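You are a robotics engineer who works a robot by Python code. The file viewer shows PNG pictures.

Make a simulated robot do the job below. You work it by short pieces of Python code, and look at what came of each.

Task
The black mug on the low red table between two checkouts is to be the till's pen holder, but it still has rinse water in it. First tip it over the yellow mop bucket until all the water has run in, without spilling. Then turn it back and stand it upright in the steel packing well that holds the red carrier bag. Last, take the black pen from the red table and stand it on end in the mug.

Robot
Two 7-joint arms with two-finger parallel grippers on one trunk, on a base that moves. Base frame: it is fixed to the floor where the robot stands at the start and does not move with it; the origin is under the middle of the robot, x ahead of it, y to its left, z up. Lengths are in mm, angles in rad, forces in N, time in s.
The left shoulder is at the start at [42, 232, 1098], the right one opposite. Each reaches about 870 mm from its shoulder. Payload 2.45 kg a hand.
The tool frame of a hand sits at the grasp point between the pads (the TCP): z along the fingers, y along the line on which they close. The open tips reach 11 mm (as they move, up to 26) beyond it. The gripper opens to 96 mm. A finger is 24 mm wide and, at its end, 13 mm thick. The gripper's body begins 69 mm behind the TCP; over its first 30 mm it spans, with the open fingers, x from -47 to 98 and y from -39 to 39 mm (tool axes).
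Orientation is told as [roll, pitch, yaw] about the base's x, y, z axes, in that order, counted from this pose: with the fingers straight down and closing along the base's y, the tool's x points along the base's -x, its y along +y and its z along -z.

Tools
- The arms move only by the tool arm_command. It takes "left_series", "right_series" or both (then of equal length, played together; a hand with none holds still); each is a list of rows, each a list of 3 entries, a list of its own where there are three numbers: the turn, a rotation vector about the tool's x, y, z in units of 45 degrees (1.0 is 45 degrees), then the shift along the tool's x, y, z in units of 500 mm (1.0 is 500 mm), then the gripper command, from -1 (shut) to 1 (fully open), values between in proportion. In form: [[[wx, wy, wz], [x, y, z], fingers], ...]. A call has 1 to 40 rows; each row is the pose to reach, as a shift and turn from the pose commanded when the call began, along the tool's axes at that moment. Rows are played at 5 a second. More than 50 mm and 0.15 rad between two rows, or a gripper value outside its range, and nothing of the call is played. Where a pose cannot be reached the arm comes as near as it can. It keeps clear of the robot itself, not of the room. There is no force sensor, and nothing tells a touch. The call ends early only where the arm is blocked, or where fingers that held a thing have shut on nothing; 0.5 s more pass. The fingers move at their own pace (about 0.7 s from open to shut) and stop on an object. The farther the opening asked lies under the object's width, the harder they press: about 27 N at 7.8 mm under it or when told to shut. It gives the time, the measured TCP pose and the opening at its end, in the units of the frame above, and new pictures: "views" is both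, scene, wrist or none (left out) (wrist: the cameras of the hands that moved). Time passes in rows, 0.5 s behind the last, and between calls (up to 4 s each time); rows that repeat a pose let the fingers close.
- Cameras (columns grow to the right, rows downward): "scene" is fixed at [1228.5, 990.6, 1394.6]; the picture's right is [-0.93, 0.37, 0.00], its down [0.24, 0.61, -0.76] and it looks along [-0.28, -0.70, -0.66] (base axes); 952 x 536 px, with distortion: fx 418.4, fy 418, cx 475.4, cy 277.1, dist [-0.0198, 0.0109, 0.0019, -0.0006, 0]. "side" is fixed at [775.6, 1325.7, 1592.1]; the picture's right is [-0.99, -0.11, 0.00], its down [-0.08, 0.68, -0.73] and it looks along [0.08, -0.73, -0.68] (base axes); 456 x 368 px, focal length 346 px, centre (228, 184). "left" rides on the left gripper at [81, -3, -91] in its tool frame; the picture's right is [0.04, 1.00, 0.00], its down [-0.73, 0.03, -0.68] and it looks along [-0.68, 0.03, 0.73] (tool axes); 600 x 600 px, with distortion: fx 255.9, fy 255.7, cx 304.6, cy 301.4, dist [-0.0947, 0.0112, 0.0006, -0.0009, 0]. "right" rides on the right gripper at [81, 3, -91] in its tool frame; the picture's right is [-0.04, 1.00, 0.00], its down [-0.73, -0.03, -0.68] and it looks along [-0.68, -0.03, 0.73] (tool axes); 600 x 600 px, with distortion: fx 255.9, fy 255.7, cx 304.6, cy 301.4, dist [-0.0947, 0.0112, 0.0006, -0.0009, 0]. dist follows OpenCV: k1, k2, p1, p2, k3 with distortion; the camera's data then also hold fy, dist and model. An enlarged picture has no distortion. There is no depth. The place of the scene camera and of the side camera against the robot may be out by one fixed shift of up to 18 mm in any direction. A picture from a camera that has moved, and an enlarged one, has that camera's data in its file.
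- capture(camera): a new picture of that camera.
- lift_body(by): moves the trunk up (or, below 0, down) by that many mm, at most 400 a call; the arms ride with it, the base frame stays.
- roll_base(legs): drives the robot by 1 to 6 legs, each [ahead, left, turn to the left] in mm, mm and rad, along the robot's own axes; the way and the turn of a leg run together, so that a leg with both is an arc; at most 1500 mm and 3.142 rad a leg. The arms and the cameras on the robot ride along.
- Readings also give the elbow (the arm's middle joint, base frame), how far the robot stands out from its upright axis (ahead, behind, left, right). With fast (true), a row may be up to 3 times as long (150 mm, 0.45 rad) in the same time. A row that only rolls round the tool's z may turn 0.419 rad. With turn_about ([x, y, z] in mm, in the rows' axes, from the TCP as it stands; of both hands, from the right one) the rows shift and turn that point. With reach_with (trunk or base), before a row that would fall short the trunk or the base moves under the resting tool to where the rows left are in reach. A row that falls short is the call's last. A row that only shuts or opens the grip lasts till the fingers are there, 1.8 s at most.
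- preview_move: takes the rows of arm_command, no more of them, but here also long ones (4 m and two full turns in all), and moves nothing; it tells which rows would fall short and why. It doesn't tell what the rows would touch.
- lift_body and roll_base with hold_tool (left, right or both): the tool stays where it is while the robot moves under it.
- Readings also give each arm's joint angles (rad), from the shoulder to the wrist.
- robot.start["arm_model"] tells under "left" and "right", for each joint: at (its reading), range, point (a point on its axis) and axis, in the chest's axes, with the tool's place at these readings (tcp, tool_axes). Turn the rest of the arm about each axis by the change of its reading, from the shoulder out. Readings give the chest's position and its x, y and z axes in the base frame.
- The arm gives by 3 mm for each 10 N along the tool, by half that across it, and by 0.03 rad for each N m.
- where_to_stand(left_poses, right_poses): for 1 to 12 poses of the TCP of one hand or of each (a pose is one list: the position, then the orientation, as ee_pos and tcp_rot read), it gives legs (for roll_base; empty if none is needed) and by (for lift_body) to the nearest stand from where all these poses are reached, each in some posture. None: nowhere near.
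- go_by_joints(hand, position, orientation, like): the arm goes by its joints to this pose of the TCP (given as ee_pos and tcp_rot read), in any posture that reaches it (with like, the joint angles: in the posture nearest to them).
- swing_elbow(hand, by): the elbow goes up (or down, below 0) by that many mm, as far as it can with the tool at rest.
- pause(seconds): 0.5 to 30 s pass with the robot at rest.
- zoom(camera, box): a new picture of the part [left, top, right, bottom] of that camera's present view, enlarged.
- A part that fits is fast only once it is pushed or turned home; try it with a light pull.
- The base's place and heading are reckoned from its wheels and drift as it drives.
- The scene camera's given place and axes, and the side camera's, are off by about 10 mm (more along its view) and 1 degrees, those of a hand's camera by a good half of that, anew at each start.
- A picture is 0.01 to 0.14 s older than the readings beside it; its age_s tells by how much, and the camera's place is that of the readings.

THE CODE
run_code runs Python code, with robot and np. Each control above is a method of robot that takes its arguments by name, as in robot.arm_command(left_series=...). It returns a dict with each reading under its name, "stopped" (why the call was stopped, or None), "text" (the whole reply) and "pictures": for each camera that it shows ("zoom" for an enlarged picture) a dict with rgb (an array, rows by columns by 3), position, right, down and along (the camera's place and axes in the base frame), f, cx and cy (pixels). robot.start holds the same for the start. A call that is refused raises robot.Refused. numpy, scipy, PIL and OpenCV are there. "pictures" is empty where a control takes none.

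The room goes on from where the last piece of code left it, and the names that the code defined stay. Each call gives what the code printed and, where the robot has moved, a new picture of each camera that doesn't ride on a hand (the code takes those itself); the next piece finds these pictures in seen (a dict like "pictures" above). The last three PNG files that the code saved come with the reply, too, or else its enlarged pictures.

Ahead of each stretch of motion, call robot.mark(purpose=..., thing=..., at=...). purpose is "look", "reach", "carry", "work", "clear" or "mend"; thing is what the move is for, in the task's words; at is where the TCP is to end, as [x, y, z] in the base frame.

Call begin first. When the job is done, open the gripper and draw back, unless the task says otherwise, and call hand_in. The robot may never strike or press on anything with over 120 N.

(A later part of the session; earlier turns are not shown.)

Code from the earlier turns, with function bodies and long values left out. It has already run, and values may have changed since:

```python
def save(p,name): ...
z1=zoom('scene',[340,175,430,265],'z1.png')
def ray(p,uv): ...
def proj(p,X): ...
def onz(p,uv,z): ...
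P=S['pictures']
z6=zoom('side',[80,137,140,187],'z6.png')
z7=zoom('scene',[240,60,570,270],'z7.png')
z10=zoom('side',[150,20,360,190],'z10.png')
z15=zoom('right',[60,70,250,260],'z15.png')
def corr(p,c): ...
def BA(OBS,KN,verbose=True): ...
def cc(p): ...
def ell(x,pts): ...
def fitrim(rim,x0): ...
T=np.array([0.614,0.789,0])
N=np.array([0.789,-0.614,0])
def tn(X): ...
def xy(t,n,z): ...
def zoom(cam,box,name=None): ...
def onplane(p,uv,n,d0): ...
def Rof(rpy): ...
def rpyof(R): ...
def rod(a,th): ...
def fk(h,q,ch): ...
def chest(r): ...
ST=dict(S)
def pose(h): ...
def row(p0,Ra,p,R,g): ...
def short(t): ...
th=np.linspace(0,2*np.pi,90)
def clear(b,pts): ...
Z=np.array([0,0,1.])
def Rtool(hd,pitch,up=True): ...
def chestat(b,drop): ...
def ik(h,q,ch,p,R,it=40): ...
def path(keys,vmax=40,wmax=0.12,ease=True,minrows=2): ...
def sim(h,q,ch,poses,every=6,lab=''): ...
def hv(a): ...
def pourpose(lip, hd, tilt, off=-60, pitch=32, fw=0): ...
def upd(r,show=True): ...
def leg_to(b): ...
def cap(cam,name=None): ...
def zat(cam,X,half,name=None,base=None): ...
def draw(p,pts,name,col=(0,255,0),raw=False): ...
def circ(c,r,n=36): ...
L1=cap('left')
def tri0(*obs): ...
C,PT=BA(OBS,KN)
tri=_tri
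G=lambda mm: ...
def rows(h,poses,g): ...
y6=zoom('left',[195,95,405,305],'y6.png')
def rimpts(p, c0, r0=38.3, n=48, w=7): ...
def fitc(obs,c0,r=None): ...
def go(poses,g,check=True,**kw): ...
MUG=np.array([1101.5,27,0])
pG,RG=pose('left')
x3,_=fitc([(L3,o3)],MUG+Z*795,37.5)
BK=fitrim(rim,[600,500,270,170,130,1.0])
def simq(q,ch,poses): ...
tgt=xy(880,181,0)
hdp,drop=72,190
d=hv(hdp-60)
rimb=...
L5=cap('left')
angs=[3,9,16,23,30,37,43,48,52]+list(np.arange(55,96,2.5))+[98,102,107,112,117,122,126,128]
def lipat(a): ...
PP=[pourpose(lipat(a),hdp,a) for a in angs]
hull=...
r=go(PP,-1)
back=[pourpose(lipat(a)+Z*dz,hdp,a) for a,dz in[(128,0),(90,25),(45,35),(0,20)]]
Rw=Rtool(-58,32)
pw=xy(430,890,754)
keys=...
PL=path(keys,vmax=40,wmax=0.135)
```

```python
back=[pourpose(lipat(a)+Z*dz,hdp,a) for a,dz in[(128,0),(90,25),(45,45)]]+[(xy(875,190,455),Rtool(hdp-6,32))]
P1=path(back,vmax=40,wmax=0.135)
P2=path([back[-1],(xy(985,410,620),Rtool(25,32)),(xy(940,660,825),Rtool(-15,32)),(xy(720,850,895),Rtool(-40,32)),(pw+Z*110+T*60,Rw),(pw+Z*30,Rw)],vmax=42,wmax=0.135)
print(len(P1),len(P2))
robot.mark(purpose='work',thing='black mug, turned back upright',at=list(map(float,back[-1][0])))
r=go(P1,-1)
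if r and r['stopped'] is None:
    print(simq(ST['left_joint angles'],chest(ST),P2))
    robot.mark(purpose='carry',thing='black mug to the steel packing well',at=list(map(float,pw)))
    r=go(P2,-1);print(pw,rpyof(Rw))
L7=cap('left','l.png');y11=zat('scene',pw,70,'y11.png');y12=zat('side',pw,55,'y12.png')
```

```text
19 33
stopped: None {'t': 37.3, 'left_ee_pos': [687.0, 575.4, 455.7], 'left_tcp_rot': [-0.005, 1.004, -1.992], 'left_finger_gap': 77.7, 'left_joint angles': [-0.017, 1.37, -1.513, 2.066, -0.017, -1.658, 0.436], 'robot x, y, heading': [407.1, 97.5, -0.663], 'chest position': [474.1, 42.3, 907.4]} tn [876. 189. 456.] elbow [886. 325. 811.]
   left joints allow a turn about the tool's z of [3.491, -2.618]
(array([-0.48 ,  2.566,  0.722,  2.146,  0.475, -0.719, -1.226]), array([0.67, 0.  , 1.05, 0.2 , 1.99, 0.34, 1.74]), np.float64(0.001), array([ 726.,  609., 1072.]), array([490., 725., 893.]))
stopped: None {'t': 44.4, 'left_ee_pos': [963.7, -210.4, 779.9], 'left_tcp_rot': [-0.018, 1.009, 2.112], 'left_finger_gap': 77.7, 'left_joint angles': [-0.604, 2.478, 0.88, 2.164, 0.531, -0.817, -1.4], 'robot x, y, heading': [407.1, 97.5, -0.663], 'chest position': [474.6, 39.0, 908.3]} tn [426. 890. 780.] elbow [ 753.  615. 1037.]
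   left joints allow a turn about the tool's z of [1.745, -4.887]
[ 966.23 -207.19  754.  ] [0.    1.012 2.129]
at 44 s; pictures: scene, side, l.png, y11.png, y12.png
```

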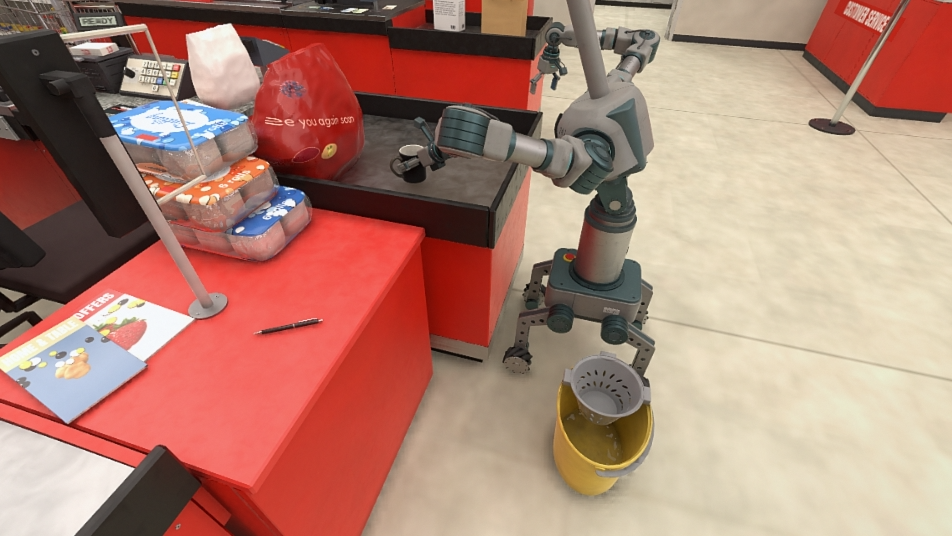

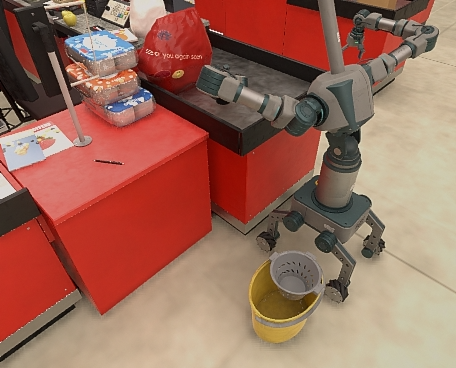

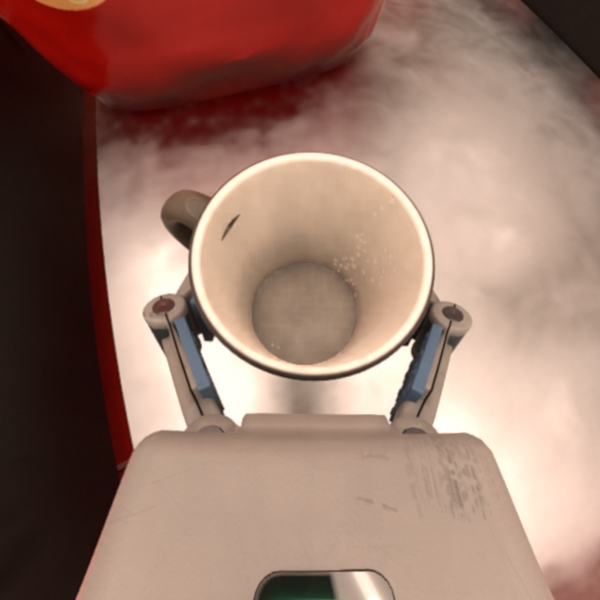

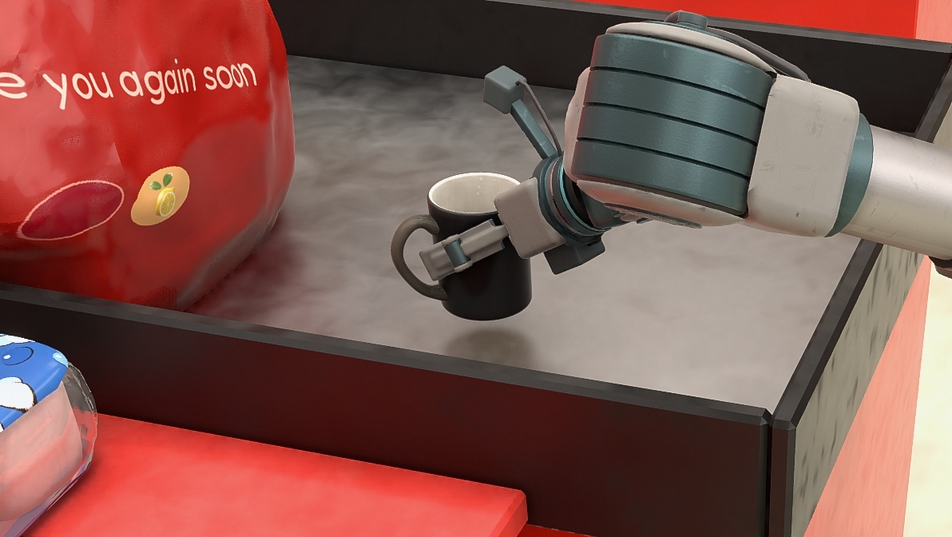

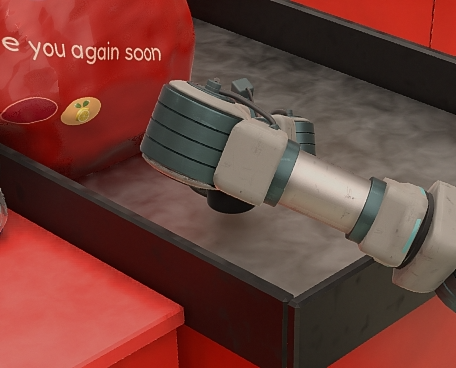

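```python
e1=[onz(cc(L1),uv,695) for uv in[(299.5,40),(297,200),(293.5,330)]];print([tn(e) for e in e1])
o=cc(L1)['position'];nn=np.cross(e1[0]-o,e1[2]-o);nn/=np.linalg.norm(nn)
g=L7['rgb'][:,:,1].astype(float)
for v in (130,170,210,250,300,350,400,440):
    u=80+np.argmax(np.diff(g[v,80:140]))+0.5
    print(v,u,tn(onplane(cc(L7),(u,v),nn,o@nn)))
# far wall / floor line, from scene and right camera at the start
a=[onz(cc(z15),uv,695) for uv in[(245,280),(191,598)]];o=cc(z15)['position'];nn=np.cross(a[0]-o,a[1]-o);nn/=np.linalg.norm(nn)
print([tn(onplane(cc(z7),uv,nn,o@nn)) for uv in[(380,142),(600,170),(785,191)]],[tn(onplane(cc(z10),uv,nn,o@nn)) for uv in[(135,57),(250,99),(355,139)]])
print('mug foot',[(z,np.linalg.norm((onz(cc(z1),(495,401),z)-PT['mugrim'])[:2]).round(1),np.linalg.norm((onz(cc(y6),(305,548),z)-MUG)[:2]).round(1)) for z in (694,697,700,703,706)])
p,R=pose('left');Rm=R@RG.T
draw(y11,np.vstack([p+(circ(x3[:3],37.5)-pG)@Rm.T,p+(circ([*x3[:2],697],38)-pG)@Rm.T]),'y11.png')
y13=zat('scene',pw-Z*40,40,'y13.png')
```

```text
[array([572., 602., 695.]), array([573., 810., 695.]), array([ 571., 1140.,  695.])]
130 95.5 [ 571. 1156.  699.]
170 97.5 [ 571. 1097.  698.]
210 99.5 [ 571. 1047.  699.]
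250 102.5 [ 571. 1003.  699.]
300 108.5 [571. 955. 699.]
350 115.5 [571. 913. 698.]
400 123.5 [571. 874. 699.]
440 131.5 [571. 845. 698.]
[array([ -91., 1332.,  695.]), array([-88., 932., 695.]), array([-84., 623., 699.])] [array([ -92., 1502.,  694.]), array([ -88., 1038.,  698.]), array([-87., 693., 695.])]
mug foot [(694, np.float64(27.8), np.float64(34.0)), (697, np.float64(31.7), np.float64(35.0)), (700, np.float64(35.7), np.float64(36.0)), (703, np.float64(39.7), np.float64(37.0)), (706, np.float64(43.7), np.float64(38.0))]
at 44 s; pictures: y11.png, y13.png
```

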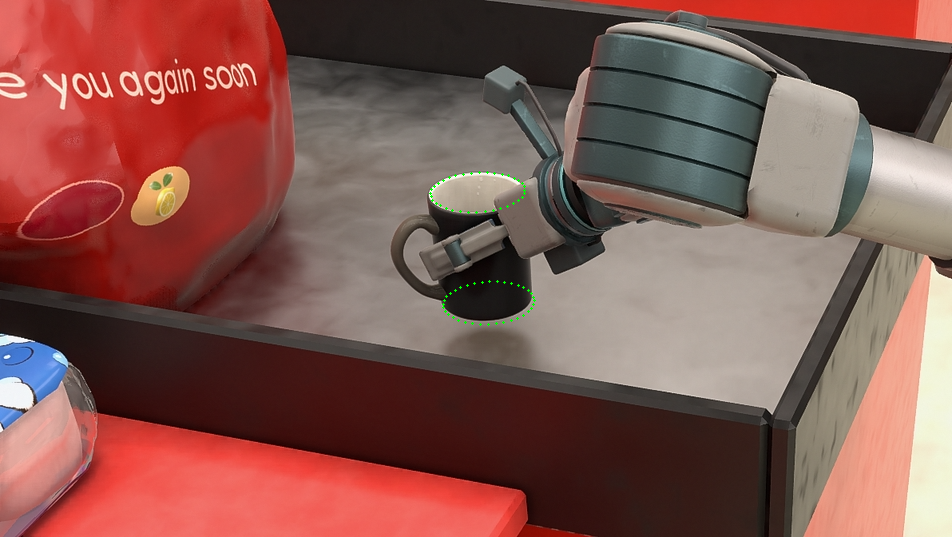

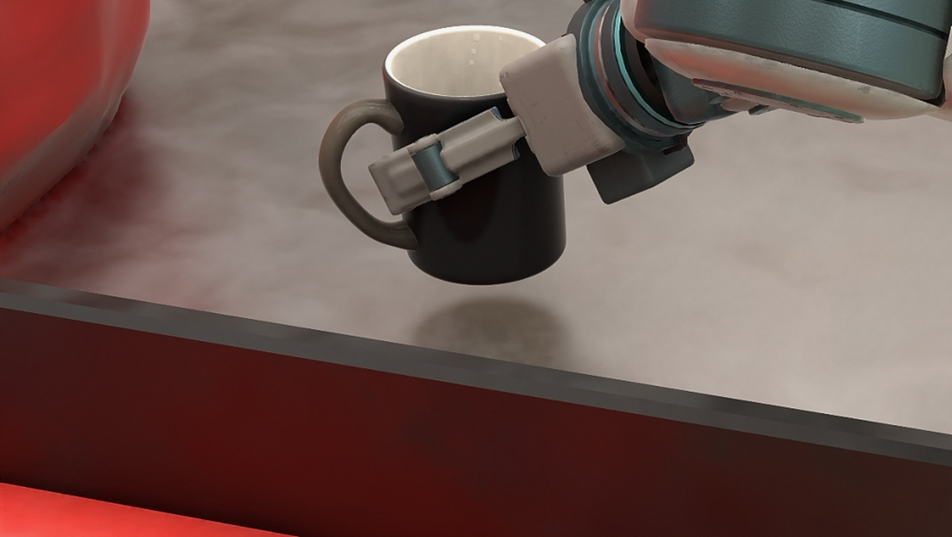

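```python
def refresh():
    r=robot.capture(camera='left')
    if 'left_ee_pos' in r: upd(r)
    else: print(r.keys())
refresh()
p,R=pose('left');pw=np.array([p[0],p[1],752.5])
r=go(path([(p,R),(pw,Rw)],vmax=9),-1)
y13=zat('scene',xy(430,890,714),40,'y13.png');L8=cap('left','l.png')
```

```text
dict_keys(['stopped', 'text', 'taken', 'pictures'])
stopped: None {'t': 46.1, 'left_ee_pos': [965.5, -210.3, 754.3], 'left_tcp_rot': [0.0, 1.014, 2.13], 'left_finger_gap': 77.7, 'left_joint angles': [-0.773, 2.424, 0.99, 2.154, 0.466, -0.869, -1.464], 'robot x, y, heading': [407.1, 97.5, -0.661], 'chest position': [474.9, 40.5, 911.0]} tn [427. 891. 754.] elbow [764. 623. 994.]
   left joints allow a turn about the tool's z of [1.745, -4.712]
at 46 s; pictures: scene, side, y13.png, l.png
```

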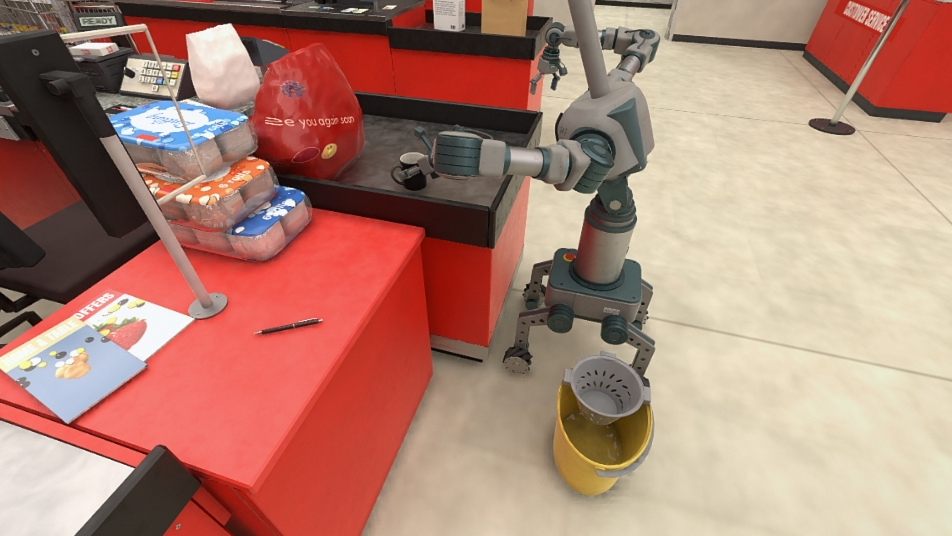

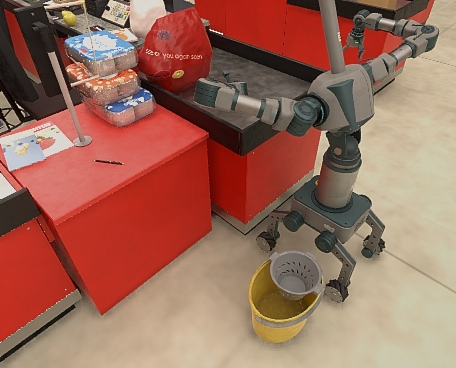

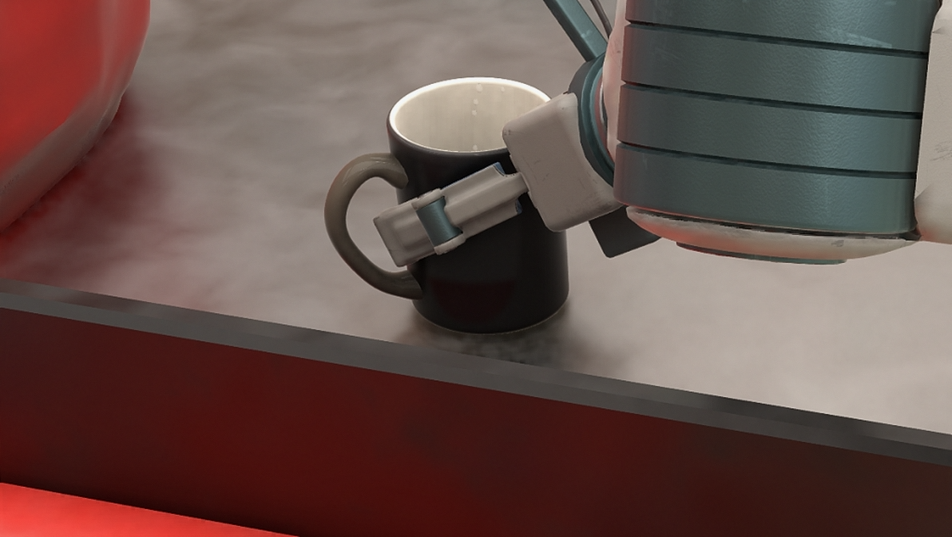

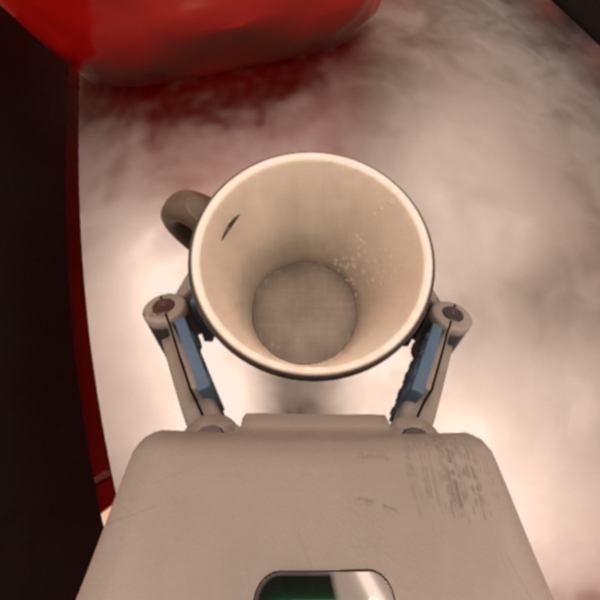

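```python
pW,RW=pose('left');MUG2=pW+RW@RG.T@(x3[:3]-pG);print(MUG2)
pd=PT['pentip']-PT['penbut'];pd[2]=0;pd/=np.linalg.norm(pd);ph=np.degrees(np.arctan2(pd[1],pd[0]));print(ph)
Rp=Rtool(ph,70);gp=PT['penbut']+pd*34;gp[2]=703.5;tp=gp-Rp[:,2]*24
out=pW-RW[:,2]*45+Z*50
P1=path([(pW,RW),(pW-RW[:,2]*28+Z*10,RW),(out,RW)],vmax=30)
P2=path([(out,RW),(xy(600,850,885),Rtool(-42,44)),(xy(900,860,850),Rtool(-15,64)),(tp+Z*55-pd*8,Rp)],vmax=42)
print(len(P1),len(P2),simq(ST['left_joint angles'],chest(ST),P1+P2+[(tp,Rp)]))
pv=robot.preview_move(left_series=rows('left',P1+P2+[(tp,Rp)],1));print(pv['text'])
if 'every row' in pv['text']:
    robot.mark(purpose='clear',thing='black mug',at=list(map(float,out)))
    r=go([(pW,RW)]+P1,1)
    if r['stopped'] is None:
        robot.mark(purpose='reach',thing='black pen',at=list(map(float,tp)))
        r=go(P2,np.interp(np.arange(len(P2)),[5,len(P2)-5],[1,G(36)]));print(tp+Z*55-pd*8,rpyof(Rp))
        L9=cap('left');draw(L9,[PT['penbut'],PT['pentip']],'l.png');y14=zat('left',gp+pd*25,110,'y14.png',L9);y15=zat('scene',gp+Z*30,50,'y15.png')
```

```text
[ 962.583 -211.908  793.527]
-5.038566628643132
5 18 (array([-0.799,  2.07 ,  0.815,  0.722,  1.966, -1.08 , -3.002]), array([0.35, 0.15, 1.57, 0.24, 0.9 , 0.75, 0.  ]), np.float64(0.001), array([846., 543., 953.]), array([1008.,  815.,  920.]))
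every row is in reach
stopped: None {'t': 48.0, 'left_ee_pos': [945.8, -178.0, 827.0], 'left_tcp_rot': [-0.002, 1.012, 2.13], 'left_finger_gap': 95.9, 'left_joint angles': [-0.539, 2.337, 0.998, 2.292, 0.703, -0.892, -1.566], 'robot x, y, heading': [407.0, 97.5, -0.663], 'chest position': [475.8, 39.9, 908.3]} tn [440. 856. 827.] elbow [ 785.  582. 1036.]
   left joints allow a turn about the tool's z of [1.745, -4.887]
stopped: None {'t': 52.7, 'left_ee_pos': [1324.7, 291.0, 777.9], 'left_tcp_rot': [0.007, 0.351, 3.056], 'left_finger_gap': 36.0, 'left_joint angles': [-0.569, 2.04, 0.73, 0.815, 1.909, -1.178, -2.958], 'robot x, y, heading': [407.1, 97.5, -0.663], 'chest position': [476.9, 40.1, 908.5]} tn [1043.  867.  778.] elbow [853. 524. 980.]
   left joints allow a turn about the tool's z of [0.0, -6.109]
[1324.743  289.766  781.053] [0.    0.349 3.054]
at 53 s; pictures: scene, side, l.png, y14.png, y15.png
```

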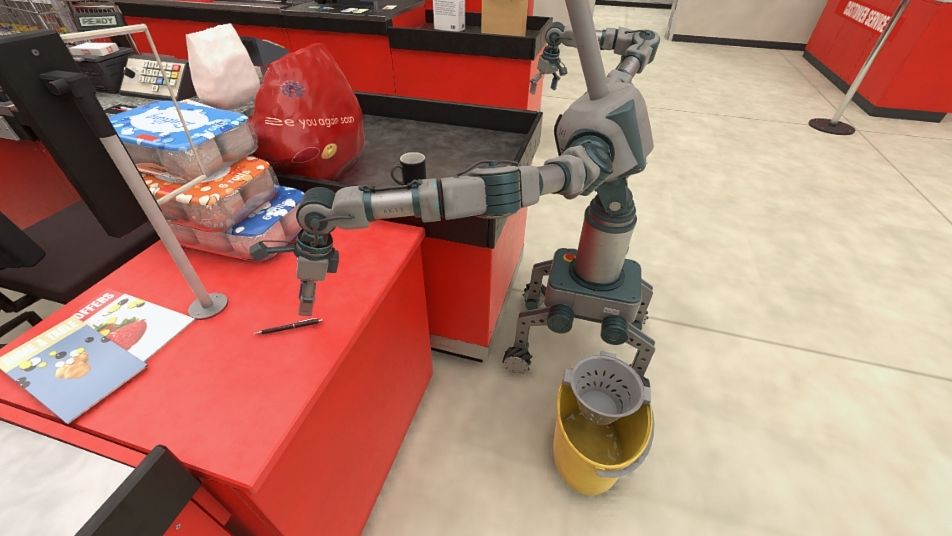

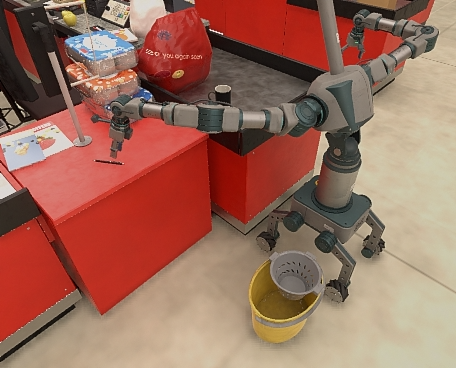

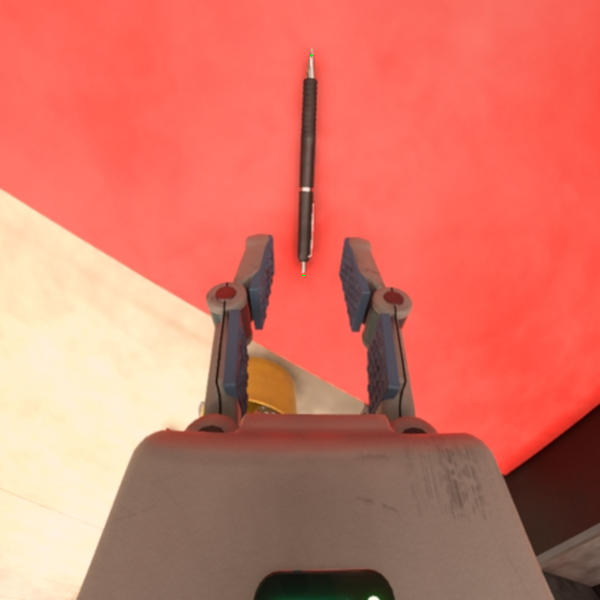

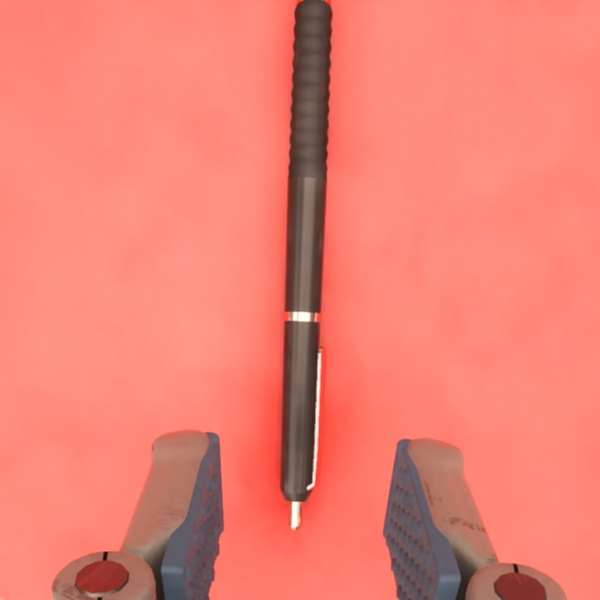

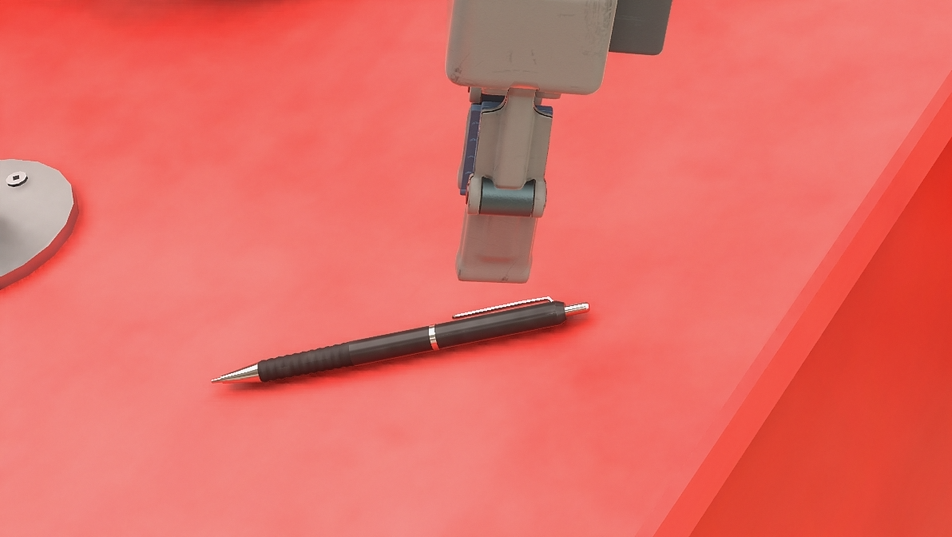

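```python
print('ring',tri((cc(y14),(302,316)),(cc(y15),(433,338)),(cc(z6),(230,188))))
bt,e=tri((cc(y14),(295,529)),(cc(y15),(590,306)),(cc(z6),(334,200)));print('button',bt,e)
tpn,e=tri((cc(L9),(311,48)),(cc(y15),(211,382)),(cc(z6),(95,171)));print('tip',tpn,e)
p,R=pose('left')
for uv,y in[((218,436),-18),((399,441),18)]:
    print(R.T@(onplane(cc(y14),uv,R[:,0],p@R[:,0]+11)-p))
for uv in[(459,279),(527,282)]:
    print(R.T@(onplane(cc(y15),uv,R[:,1],p@R[:,1]-26)-p))
print('dia',np.linalg.norm(onz(cc(y14),(284,316),702)-onz(cc(y14),(320,317),702)))
for hd in (-70,-85,-100):
    Ri=Rtool(hd,20,up=False);pi_=np.r_[MUG2[:2],825]-Ri[:,2]*24
    q6=sim('left',ST['left_joint angles'],chest(ST),path([(tp,Rp),(tp+Z*70-pd*15,Rp),(pi_+Z*125+T*60,Ri),(pi_+Z*100,Ri),(pi_,Ri)]),5,f'ins{hd}')
```

```text
ring (array([1367.207,  285.666,  700.375]), array([0.924, 1.241, 0.336]))
button [1306.613  290.535  700.249] [0.863 1.06  0.265]
tip [1449.252  278.502  700.997] [2.48  1.024 1.481]
[ 11.    -16.35   25.425]
[11.    21.163 26.174]
[  8.048 -26.     26.318]
[-15.996 -26.     26.434]
dia 9.838820808661744
ins-70 4 [-0.32  2.01  0.71  0.99  1.88 -1.39 -2.69] 0.0 el [ 859.  492. 1008.] wr [ 972.  786. 1052.] tcp [988. 842. 854.]
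ins-70 9 [-0.24  1.99  0.78  1.1   2.14 -1.51 -2.11] 0.0 el [ 861.  479. 1016.] wr [ 942.  778. 1090.] tcp [891. 841. 901.]
ins-70 14 [-0.15  1.87  0.81  1.38  2.3  -1.3  -1.47] 0.0 el [878. 448. 994.] wr [ 900.  754. 1080.] tcp [799. 849. 926.]
ins-70 19 [-0.07  1.78  0.77  1.82  2.19 -0.79 -0.66] 0.0 el [888. 427. 974.] wr [ 795.  722. 1049.] tcp [680. 860. 946.]
ins-70 24 [-0.16  2.17  0.79  2.16  0.97 -0.4   1.17] 0.0 el [ 828.  498. 1069.] wr [ 591.  706. 1028.] tcp [488. 871. 958.]
ins-70 29 [-0.69  2.21  1.03  2.25  0.32 -0.63  1.59] 0.001 el [816. 575. 991.] wr [539. 706. 904.] tcp [436. 870. 833.]
ins-85 4 [-0.35  2.03  0.71  0.96  1.9  -1.41 -2.72] 0.0 el [ 856.  498. 1010.] wr [ 973.  791. 1052.] tcp [988. 844. 853.]
ins-85 9 [-0.31  2.05  0.79  0.99  2.21 -1.58 -2.19] 0.0 el [ 850.  500. 1023.] wr [ 944.  795. 1093.] tcp [885. 844. 901.]
ins-85 14 [-0.26  1.95  0.84  1.25  2.46 -1.4  -1.58] 0.0 el [ 866.  474. 1007.] wr [ 904.  781. 1081.] tcp [784. 853. 928.]
ins-85 19 [-0.19  1.87  0.82  1.73  2.52 -0.81 -0.92] 0.0 el [878. 452. 991.] wr [ 791.  753. 1045.] tcp [647. 866. 950.]
ins-85 24 [-0.13  2.31  0.62  2.05  2.42 -0.04 -0.32] 0.0 el [ 798.  512. 1099.] wr [ 595.  742. 1016.] tcp [453. 874. 945.]
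ins-85 28 [-0.34  2.38  0.53  2.12  2.35  0.27 -0.39] 0.001 el [ 783.  562. 1073.] wr [582. 742. 904.] tcp [440. 874. 833.]
ins-100 4 [-0.37  2.05  0.72  0.93  1.91 -1.42 -2.75] 0.0 el [ 852.  505. 1011.] wr [ 973.  796. 1053.] tcp [988. 845. 853.]
ins-100 9 [-0.38  2.13  0.81  0.87  2.27 -1.67 -2.28] 0.0 el [ 836.  523. 1027.] wr [ 944.  815. 1096.] tcp [878. 848. 903.]
ins-100 14 [-0.37  2.05  0.88  1.11  2.59 -1.53 -1.69] 0.0 el [ 850.  506. 1017.] wr [ 902.  813. 1081.] tcp [767. 858. 931.]
ins-100 19 [-0.35  1.98  0.9   1.62  2.8  -0.9  -1.15] 0.0 el [ 862.  488. 1005.] wr [ 777.  793. 1040.] tcp [608. 874. 954.]
ins-100 24 [-0.49  2.19  0.94  1.9   2.86 -0.33 -1.03] 0.0 el [ 821.  549. 1025.] wr [615. 788. 982.] tcp [444. 879. 911.]
ins-100 27 [-0.72  2.16  1.02  1.93  2.84 -0.24 -1.18] 0.001 el [828. 563. 978.] wr [615. 788. 904.] tcp [444. 879. 833.]
at 53 s; pictures: none, as the robot has not moved
```

```python
pd=tpn-bt;pd[2]=0;pd/=np.linalg.norm(pd);ph=np.degrees(np.arctan2(pd[1],pd[0]));Rp=Rtool(ph,70)
tp=bt+pd*29-Rp[:,1]*1.2;tp[2]=724.8
PL=path([pose('left'),(tp,Rp)],vmax=16)
r=go(PL+[PL[-1]],[G(36)]*len(PL)+[-1]);print(tp,rpyof(Rp))
L10=cap('left','l.png');y14=zoom('left',[215,160,395,340],'y14.png');y15=zat('scene',gp+Z*30,50,'y15.png')
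```

```text
stopped: None {'t': 55.2, 'left_ee_pos': [1334.4, 285.9, 728.2], 'left_tcp_rot': [-0.001, 0.342, 3.051], 'left_finger_gap': 12.5, 'left_joint angles': [-0.737, 2.073, 0.759, 0.738, 1.986, -1.091, -2.998], 'robot x, y, heading': [407.0, 97.5, -0.663], 'chest position': [476.4, 39.7, 906.8]} tn [1045.  877.  728.] elbow [847. 545. 956.]
   left joints allow a turn about the tool's z of [0.0, -6.109]
[1335.612  289.293  724.8  ] [0.    0.349 3.057]
at 55 s; pictures: scene, side, l.png, y14.png, y15.png
```

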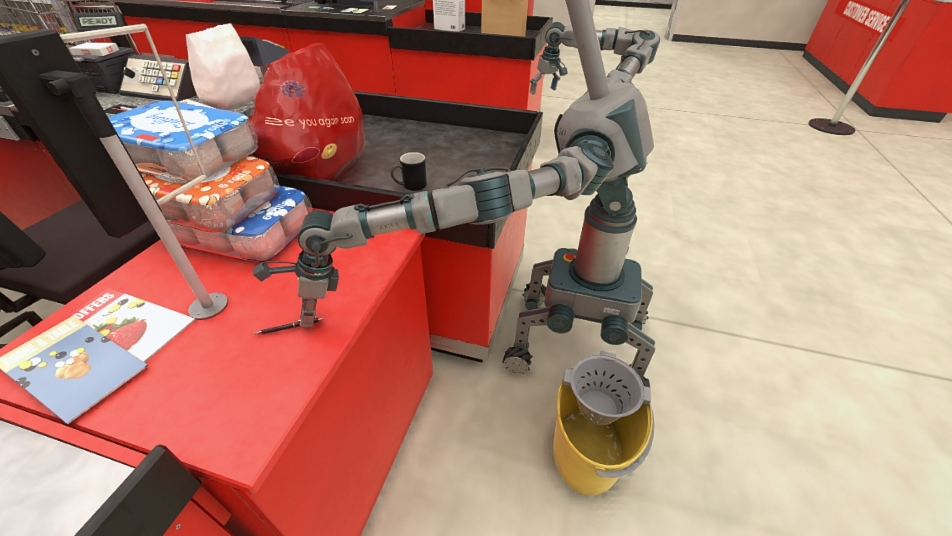

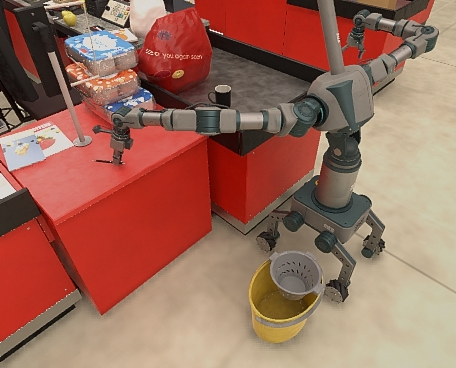

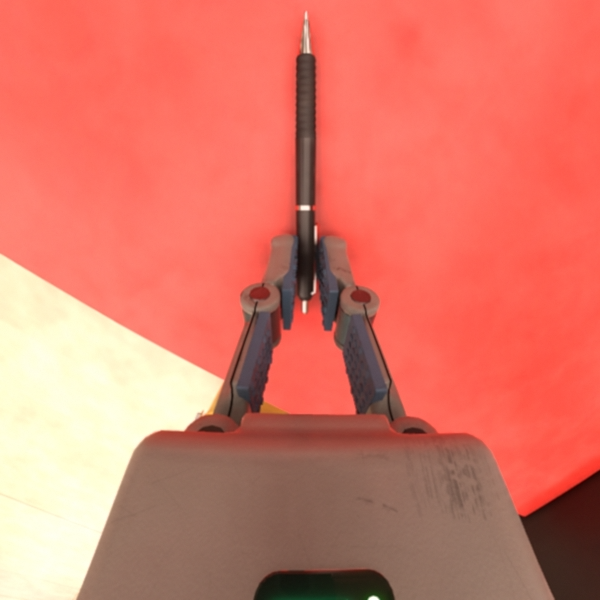

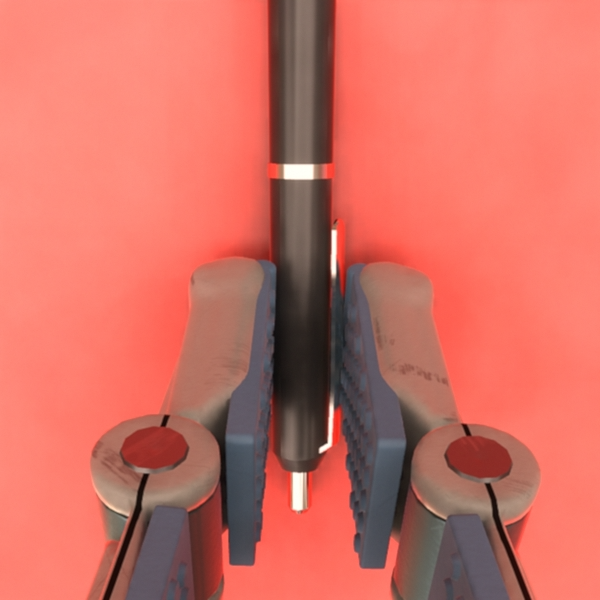

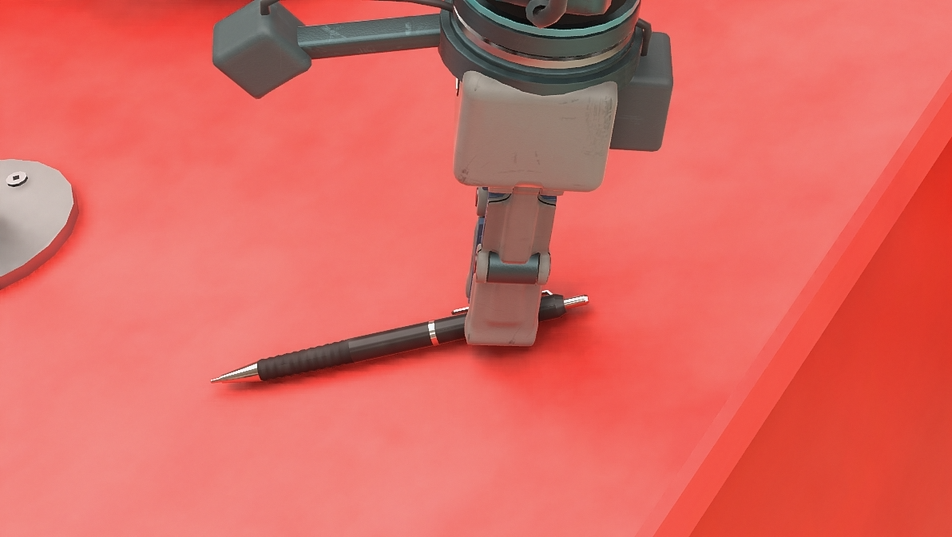

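```python
y16=zat('side',gp+Z*10,30,'y16.png');y17=zat('scene',gp+Z*10,25,'y17.png');y18=zoom('left',[255,215,355,335],'y18.png')
p,R=pose('left')
for n,a,b in[('ring',(301,171),(433,333)),('button',(301,512),(589,298))]:
    X,e=tri((cc(y14),a),(cc(y15),b));print(n,X,e,R.T@(X-p))
X,e=tri((cc(L10),(306,11)),(cc(y15),(211,382)));print('tip',X,e,R.T@(X-p))
for uv in[(467,343),(532,346)]:
    print(R.T@(onplane(cc(y15),uv,R[:,1],p@R[:,1]-14.3)-p))
print(y14['position'],y18['position'])
```

```text
ring [1366.24   281.758  699.34 ] [0.238 0.238] [20.547  1.283 37.948]
button [1305.59   284.813  699.519] [0.032 0.032] [-36.556   3.706  17.427]
tip [1449.818  277.564  700.66 ] [1.51 1.51] [99.762 -2.075 64.75 ]
[  8.357 -14.3    26.873]
[-15.841 -14.3    27.589]
[1379.3  283.3  840.3] [1379.3  283.3  840.3]
at 55 s; pictures: y16.png, y17.png, y18.png
```

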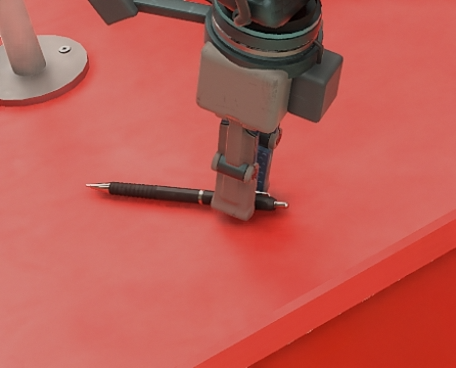

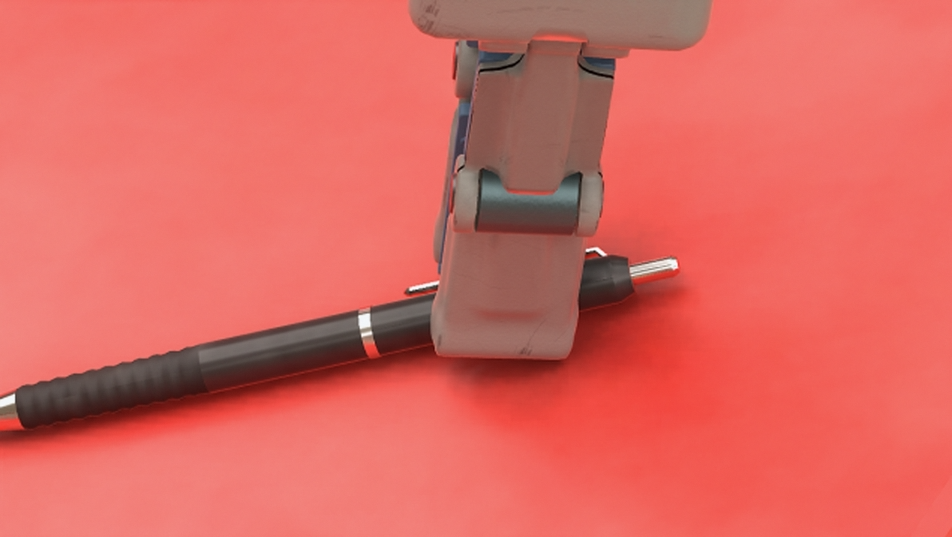

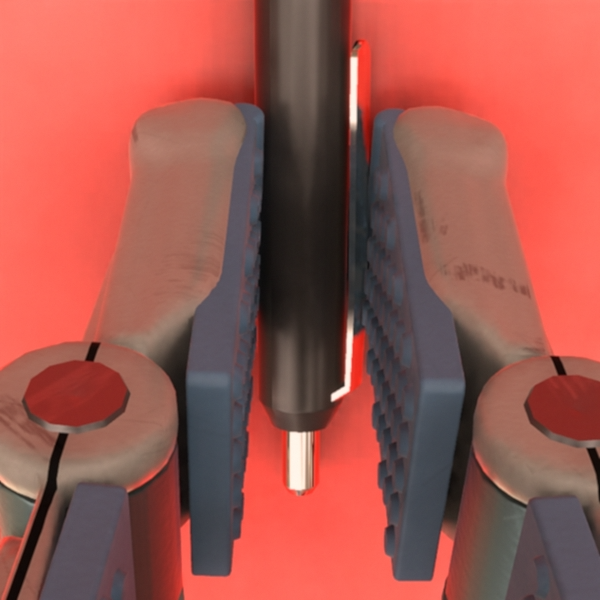

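```python
Ri=Rtool(-70,20,up=False);pi_=np.r_[MUG2[:2],818]-Ri[:,2]*26
robot.mark(purpose='carry',thing='black pen into the mug',at=list(map(float,pi_)))
p,R=pose('left')
r=go(path([(p,R),(p+Z*45-pd*10,R)],vmax=18),-1)
L11=cap('left','l.png');y17=zat('scene',gp+Z*40,50,'y17.png');y18=zoom('left',[255,215,355,335],'y18.png')
```

```text
stopped: None {'t': 56.7, 'left_ee_pos': [1323.9, 290.0, 771.1], 'left_tcp_rot': [-0.003, 0.34, 3.052], 'left_finger_gap': 12.5, 'left_joint angles': [-0.595, 2.047, 0.735, 0.806, 1.913, -1.175, -2.96], 'robot x, y, heading': [407.0, 97.5, -0.663], 'chest position': [476.7, 41.2, 906.8]} tn [1042.  866.  771.] elbow [854. 523. 973.]
   left joints allow a turn about the tool's z of [0.0, -6.109]
at 57 s; pictures: scene, side, l.png, y17.png, y18.png
```

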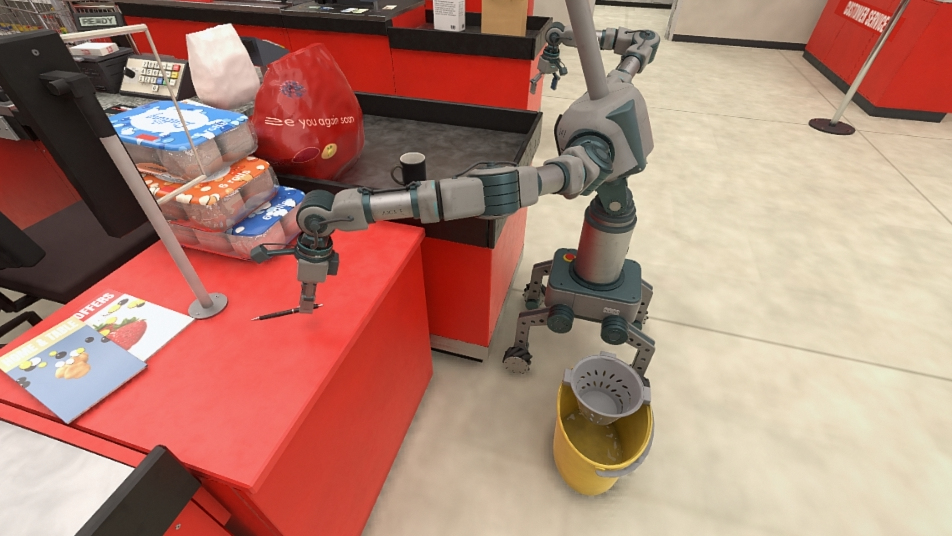

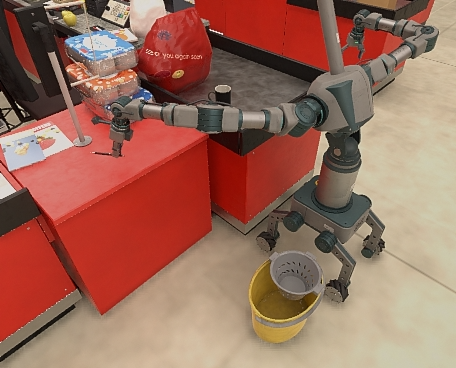

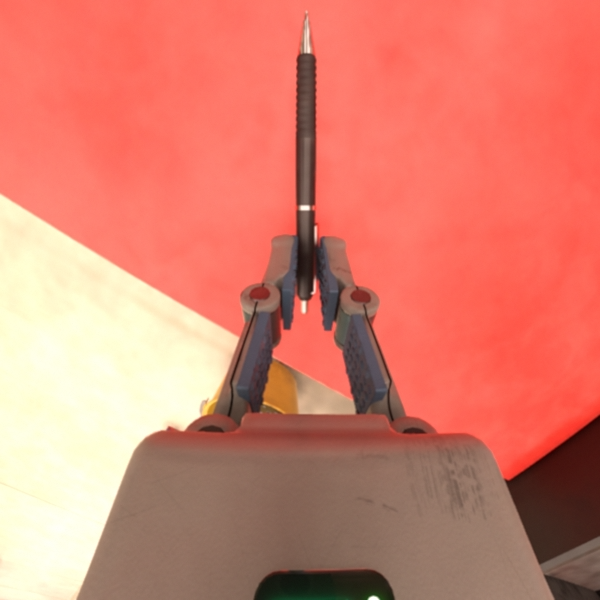

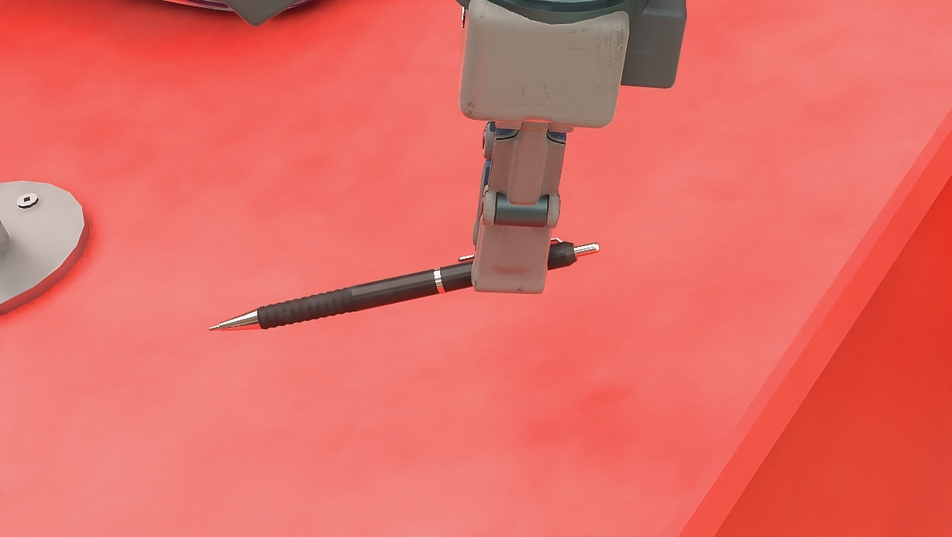

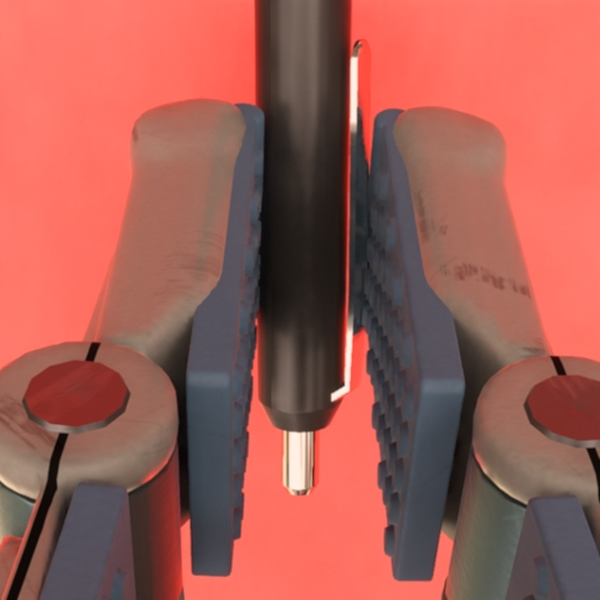

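```python
print('guard corner',tn(tri((cc(P['scene']),(205,177)),(cc(P['side']),(99,76)))[0]))
ym=zat('scene',MUG2,40);om=rimpts(ym,MUG2,w=6);ys=zat('side',MUG2,30);os_=rimpts(ys,MUG2,w=6);print(fitc([(ym,om),(ys,os_)],MUG2),MUG2)
TIP=np.array([101,-2,64.])
Ri=Rtool(-70,27,up=False);tipgoal=np.r_[MUG2[:2],705]+hv(-70)*13
pi_=tipgoal-Ri@TIP;above=pi_+Z*108-hv(-70)*6
p,R=pose('left')
PL=path([(p,R),(p+Z*30-pd*15,R),(above+Z*22+T*55,Ri),(above,Ri)],vmax=36,wmax=0.12);print(len(PL))
for (a,b) in PL[::3]: print(tn(a),tn(a+b@TIP),tn(a+b@[115,0,-110]))
print(simq(ST['left_joint angles'],chest(ST),PL+[(pi_,Ri)]))
ok=all((a+b@TIP)[2]>805 for a,b in PL if (a+b@TIP)@T<720) and max((a+b@TIP)@N for a,b in PL)<1020
if ok:
    robot.mark(purpose='carry',thing='black pen into the mug',at=list(map(float,pi_)))
    r=go(PL,-1);print(above,rpyof(Ri))
    L12=cap('left');draw(L12,circ(MUG2,37.5),'l.png');y19=zat('scene',MUG2+Z*30,55,'y19.png');y20=zat('side',MUG2+Z*30,40,'y20.png')
```

```text
guard corner [ 884. 1188.  918.]
(array([ 962.943, -209.619,  793.072,   36.735]), np.float64(0.5413254344415677)) [ 962.583 -211.908  793.527]
27
[1039.  862.  782.] [1104.  959.  755.] [1078.  923.  924.]
[985. 828. 847.] [1056.  918.  814.] [1043.  883.  984.]
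[916. 825. 882.] [996. 896. 829.] [1019.  860.  998.]
[858. 831. 902.] [937. 882. 829.] [992. 836. 988.]
[802. 839. 917.] [870. 873. 825.] [950. 810. 967.]
[741. 851. 930.] [790. 870. 823.] [885. 785. 941.]
[667. 865. 942.] [690. 875. 825.] [789. 765. 918.]
[565. 881. 951.] [564. 889. 832.] [655. 758. 904.]
[460. 887. 948.] [452. 896. 829.] [539. 760. 895.]
(array([-0.568,  2.357,  0.914,  2.13 ,  0.526, -0.551,  1.548]), array([0.58, 0.11, 1.65, 0.38, 0.62, 0.49, 0.05]), np.float64(0.001), array([ 782.,  591., 1030.]), array([522., 736., 918.]))
stopped: None {'t': 63.1, 'left_ee_pos': [965.6, -210.0, 929.7], 'left_tcp_rot': [0.013, -1.103, -1.231], 'left_finger_gap': 12.5, 'left_joint angles': [-0.225, 2.405, 0.826, 2.087, 1.007, -0.447, 1.295], 'robot x, y, heading': [407.1, 97.5, -0.663], 'chest position': [475.3, 38.8, 908.7]} tn [427. 891. 930.] elbow [ 770.  545. 1103.]
   left joints allow a turn about the tool's z of [4.712, -2.094]
[ 963.035 -207.304  932.047] [ 0.    -1.1   -1.222]
at 63 s; pictures: scene, side, l.png, y19.png, y20.png
```

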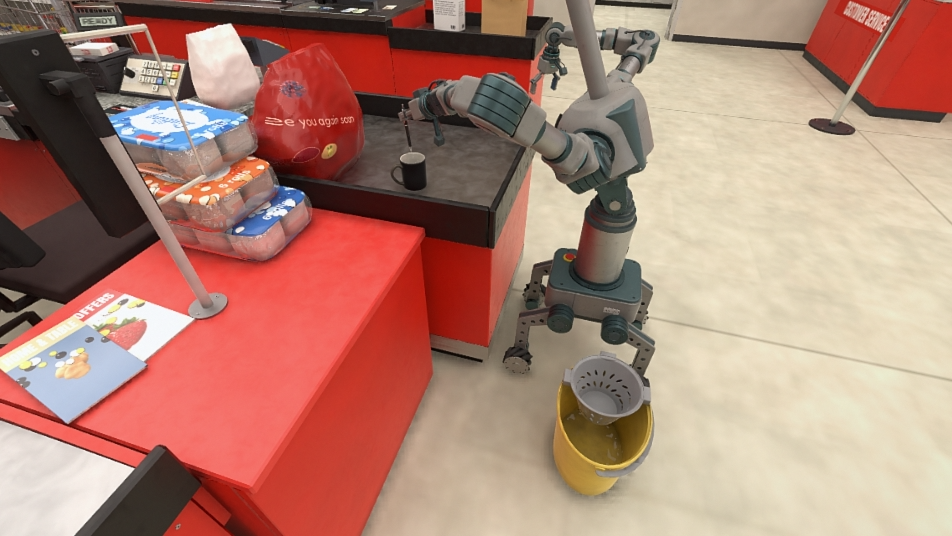

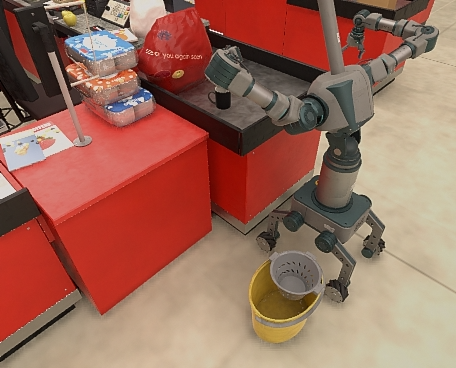

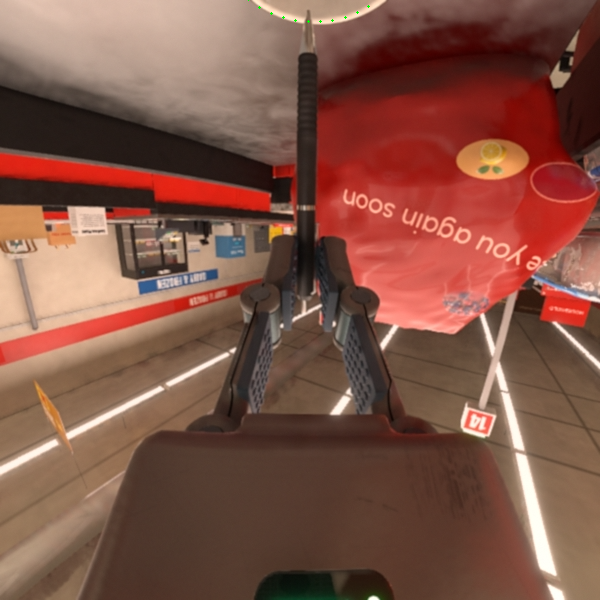

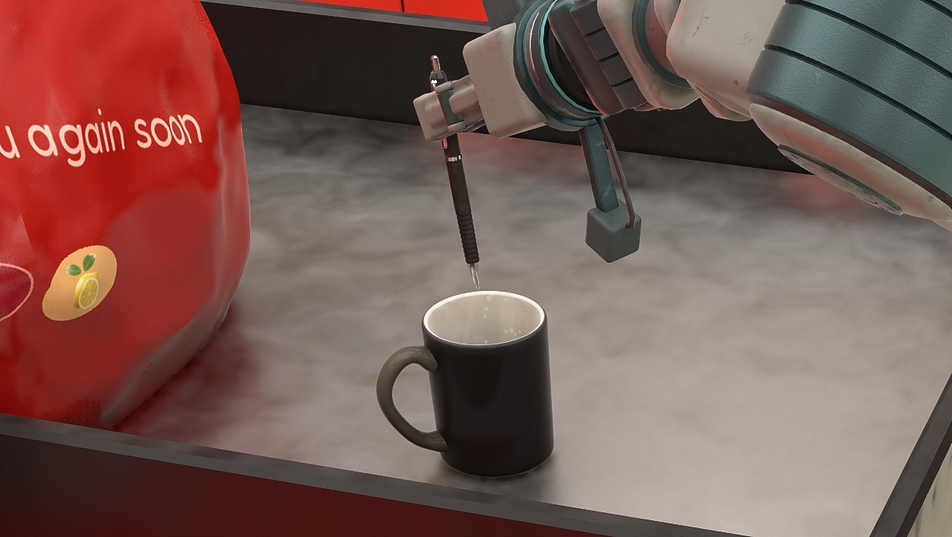

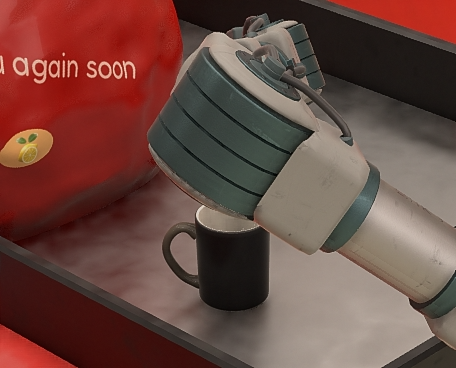

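```python
X,e=tri((cc(L12),(308,10)),(cc(y19),(478,291)));p,R=pose('left');print('tip',X,e,p+R@TIP)
for z in (700,704,708): print(z,np.linalg.norm(onz(cc(L8),(252,314),z)-onz(cc(L8),(357,314),z))/2)
print('inner r at rim',np.linalg.norm(onz(cc(L8),(201,265),791)-onz(cc(L8),(424,268),791))/2)
mc=np.array([962.9,-210.5,0]);goal=mc+hv(-70)*12+Z*706
dl=goal-(X+p+R@TIP)/2;print(dl)
if np.linalg.norm(dl[:2])<15:
    r=go(path([(p,R),(p+dl,R)],vmax=18),-1)
    L13=cap('left','l.png');y19=zat('scene',MUG2+Z*0,45,'y19.png');y20=zat('side',MUG2+Z*0,40,'y20.png')
```

```text
tip [ 964.005 -217.9    809.267] [1.495 1.495] [ 968.365 -221.326  810.683]
700 35.30870394701252
704 34.464997217206026
708 33.62129048739953
inner r at rim 36.751018901761334
[   0.819   -2.164 -103.975]
stopped: None {'t': 65.0, 'left_ee_pos': [964.9, -212.2, 826.0], 'left_tcp_rot': [0.015, -1.103, -1.233], 'left_finger_gap': 12.5, 'left_joint angles': [-0.581, 2.332, 0.946, 2.152, 0.545, -0.579, 1.51], 'robot x, y, heading': [407.1, 97.5, -0.663], 'chest position': [475.3, 38.8, 908.7]} tn [425. 892. 826.] elbow [ 788.  587. 1026.]
   left joints allow a turn about the tool's z of [5.061, -1.92]
at 65 s; pictures: scene, side, l.png, y19.png, y20.png
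```

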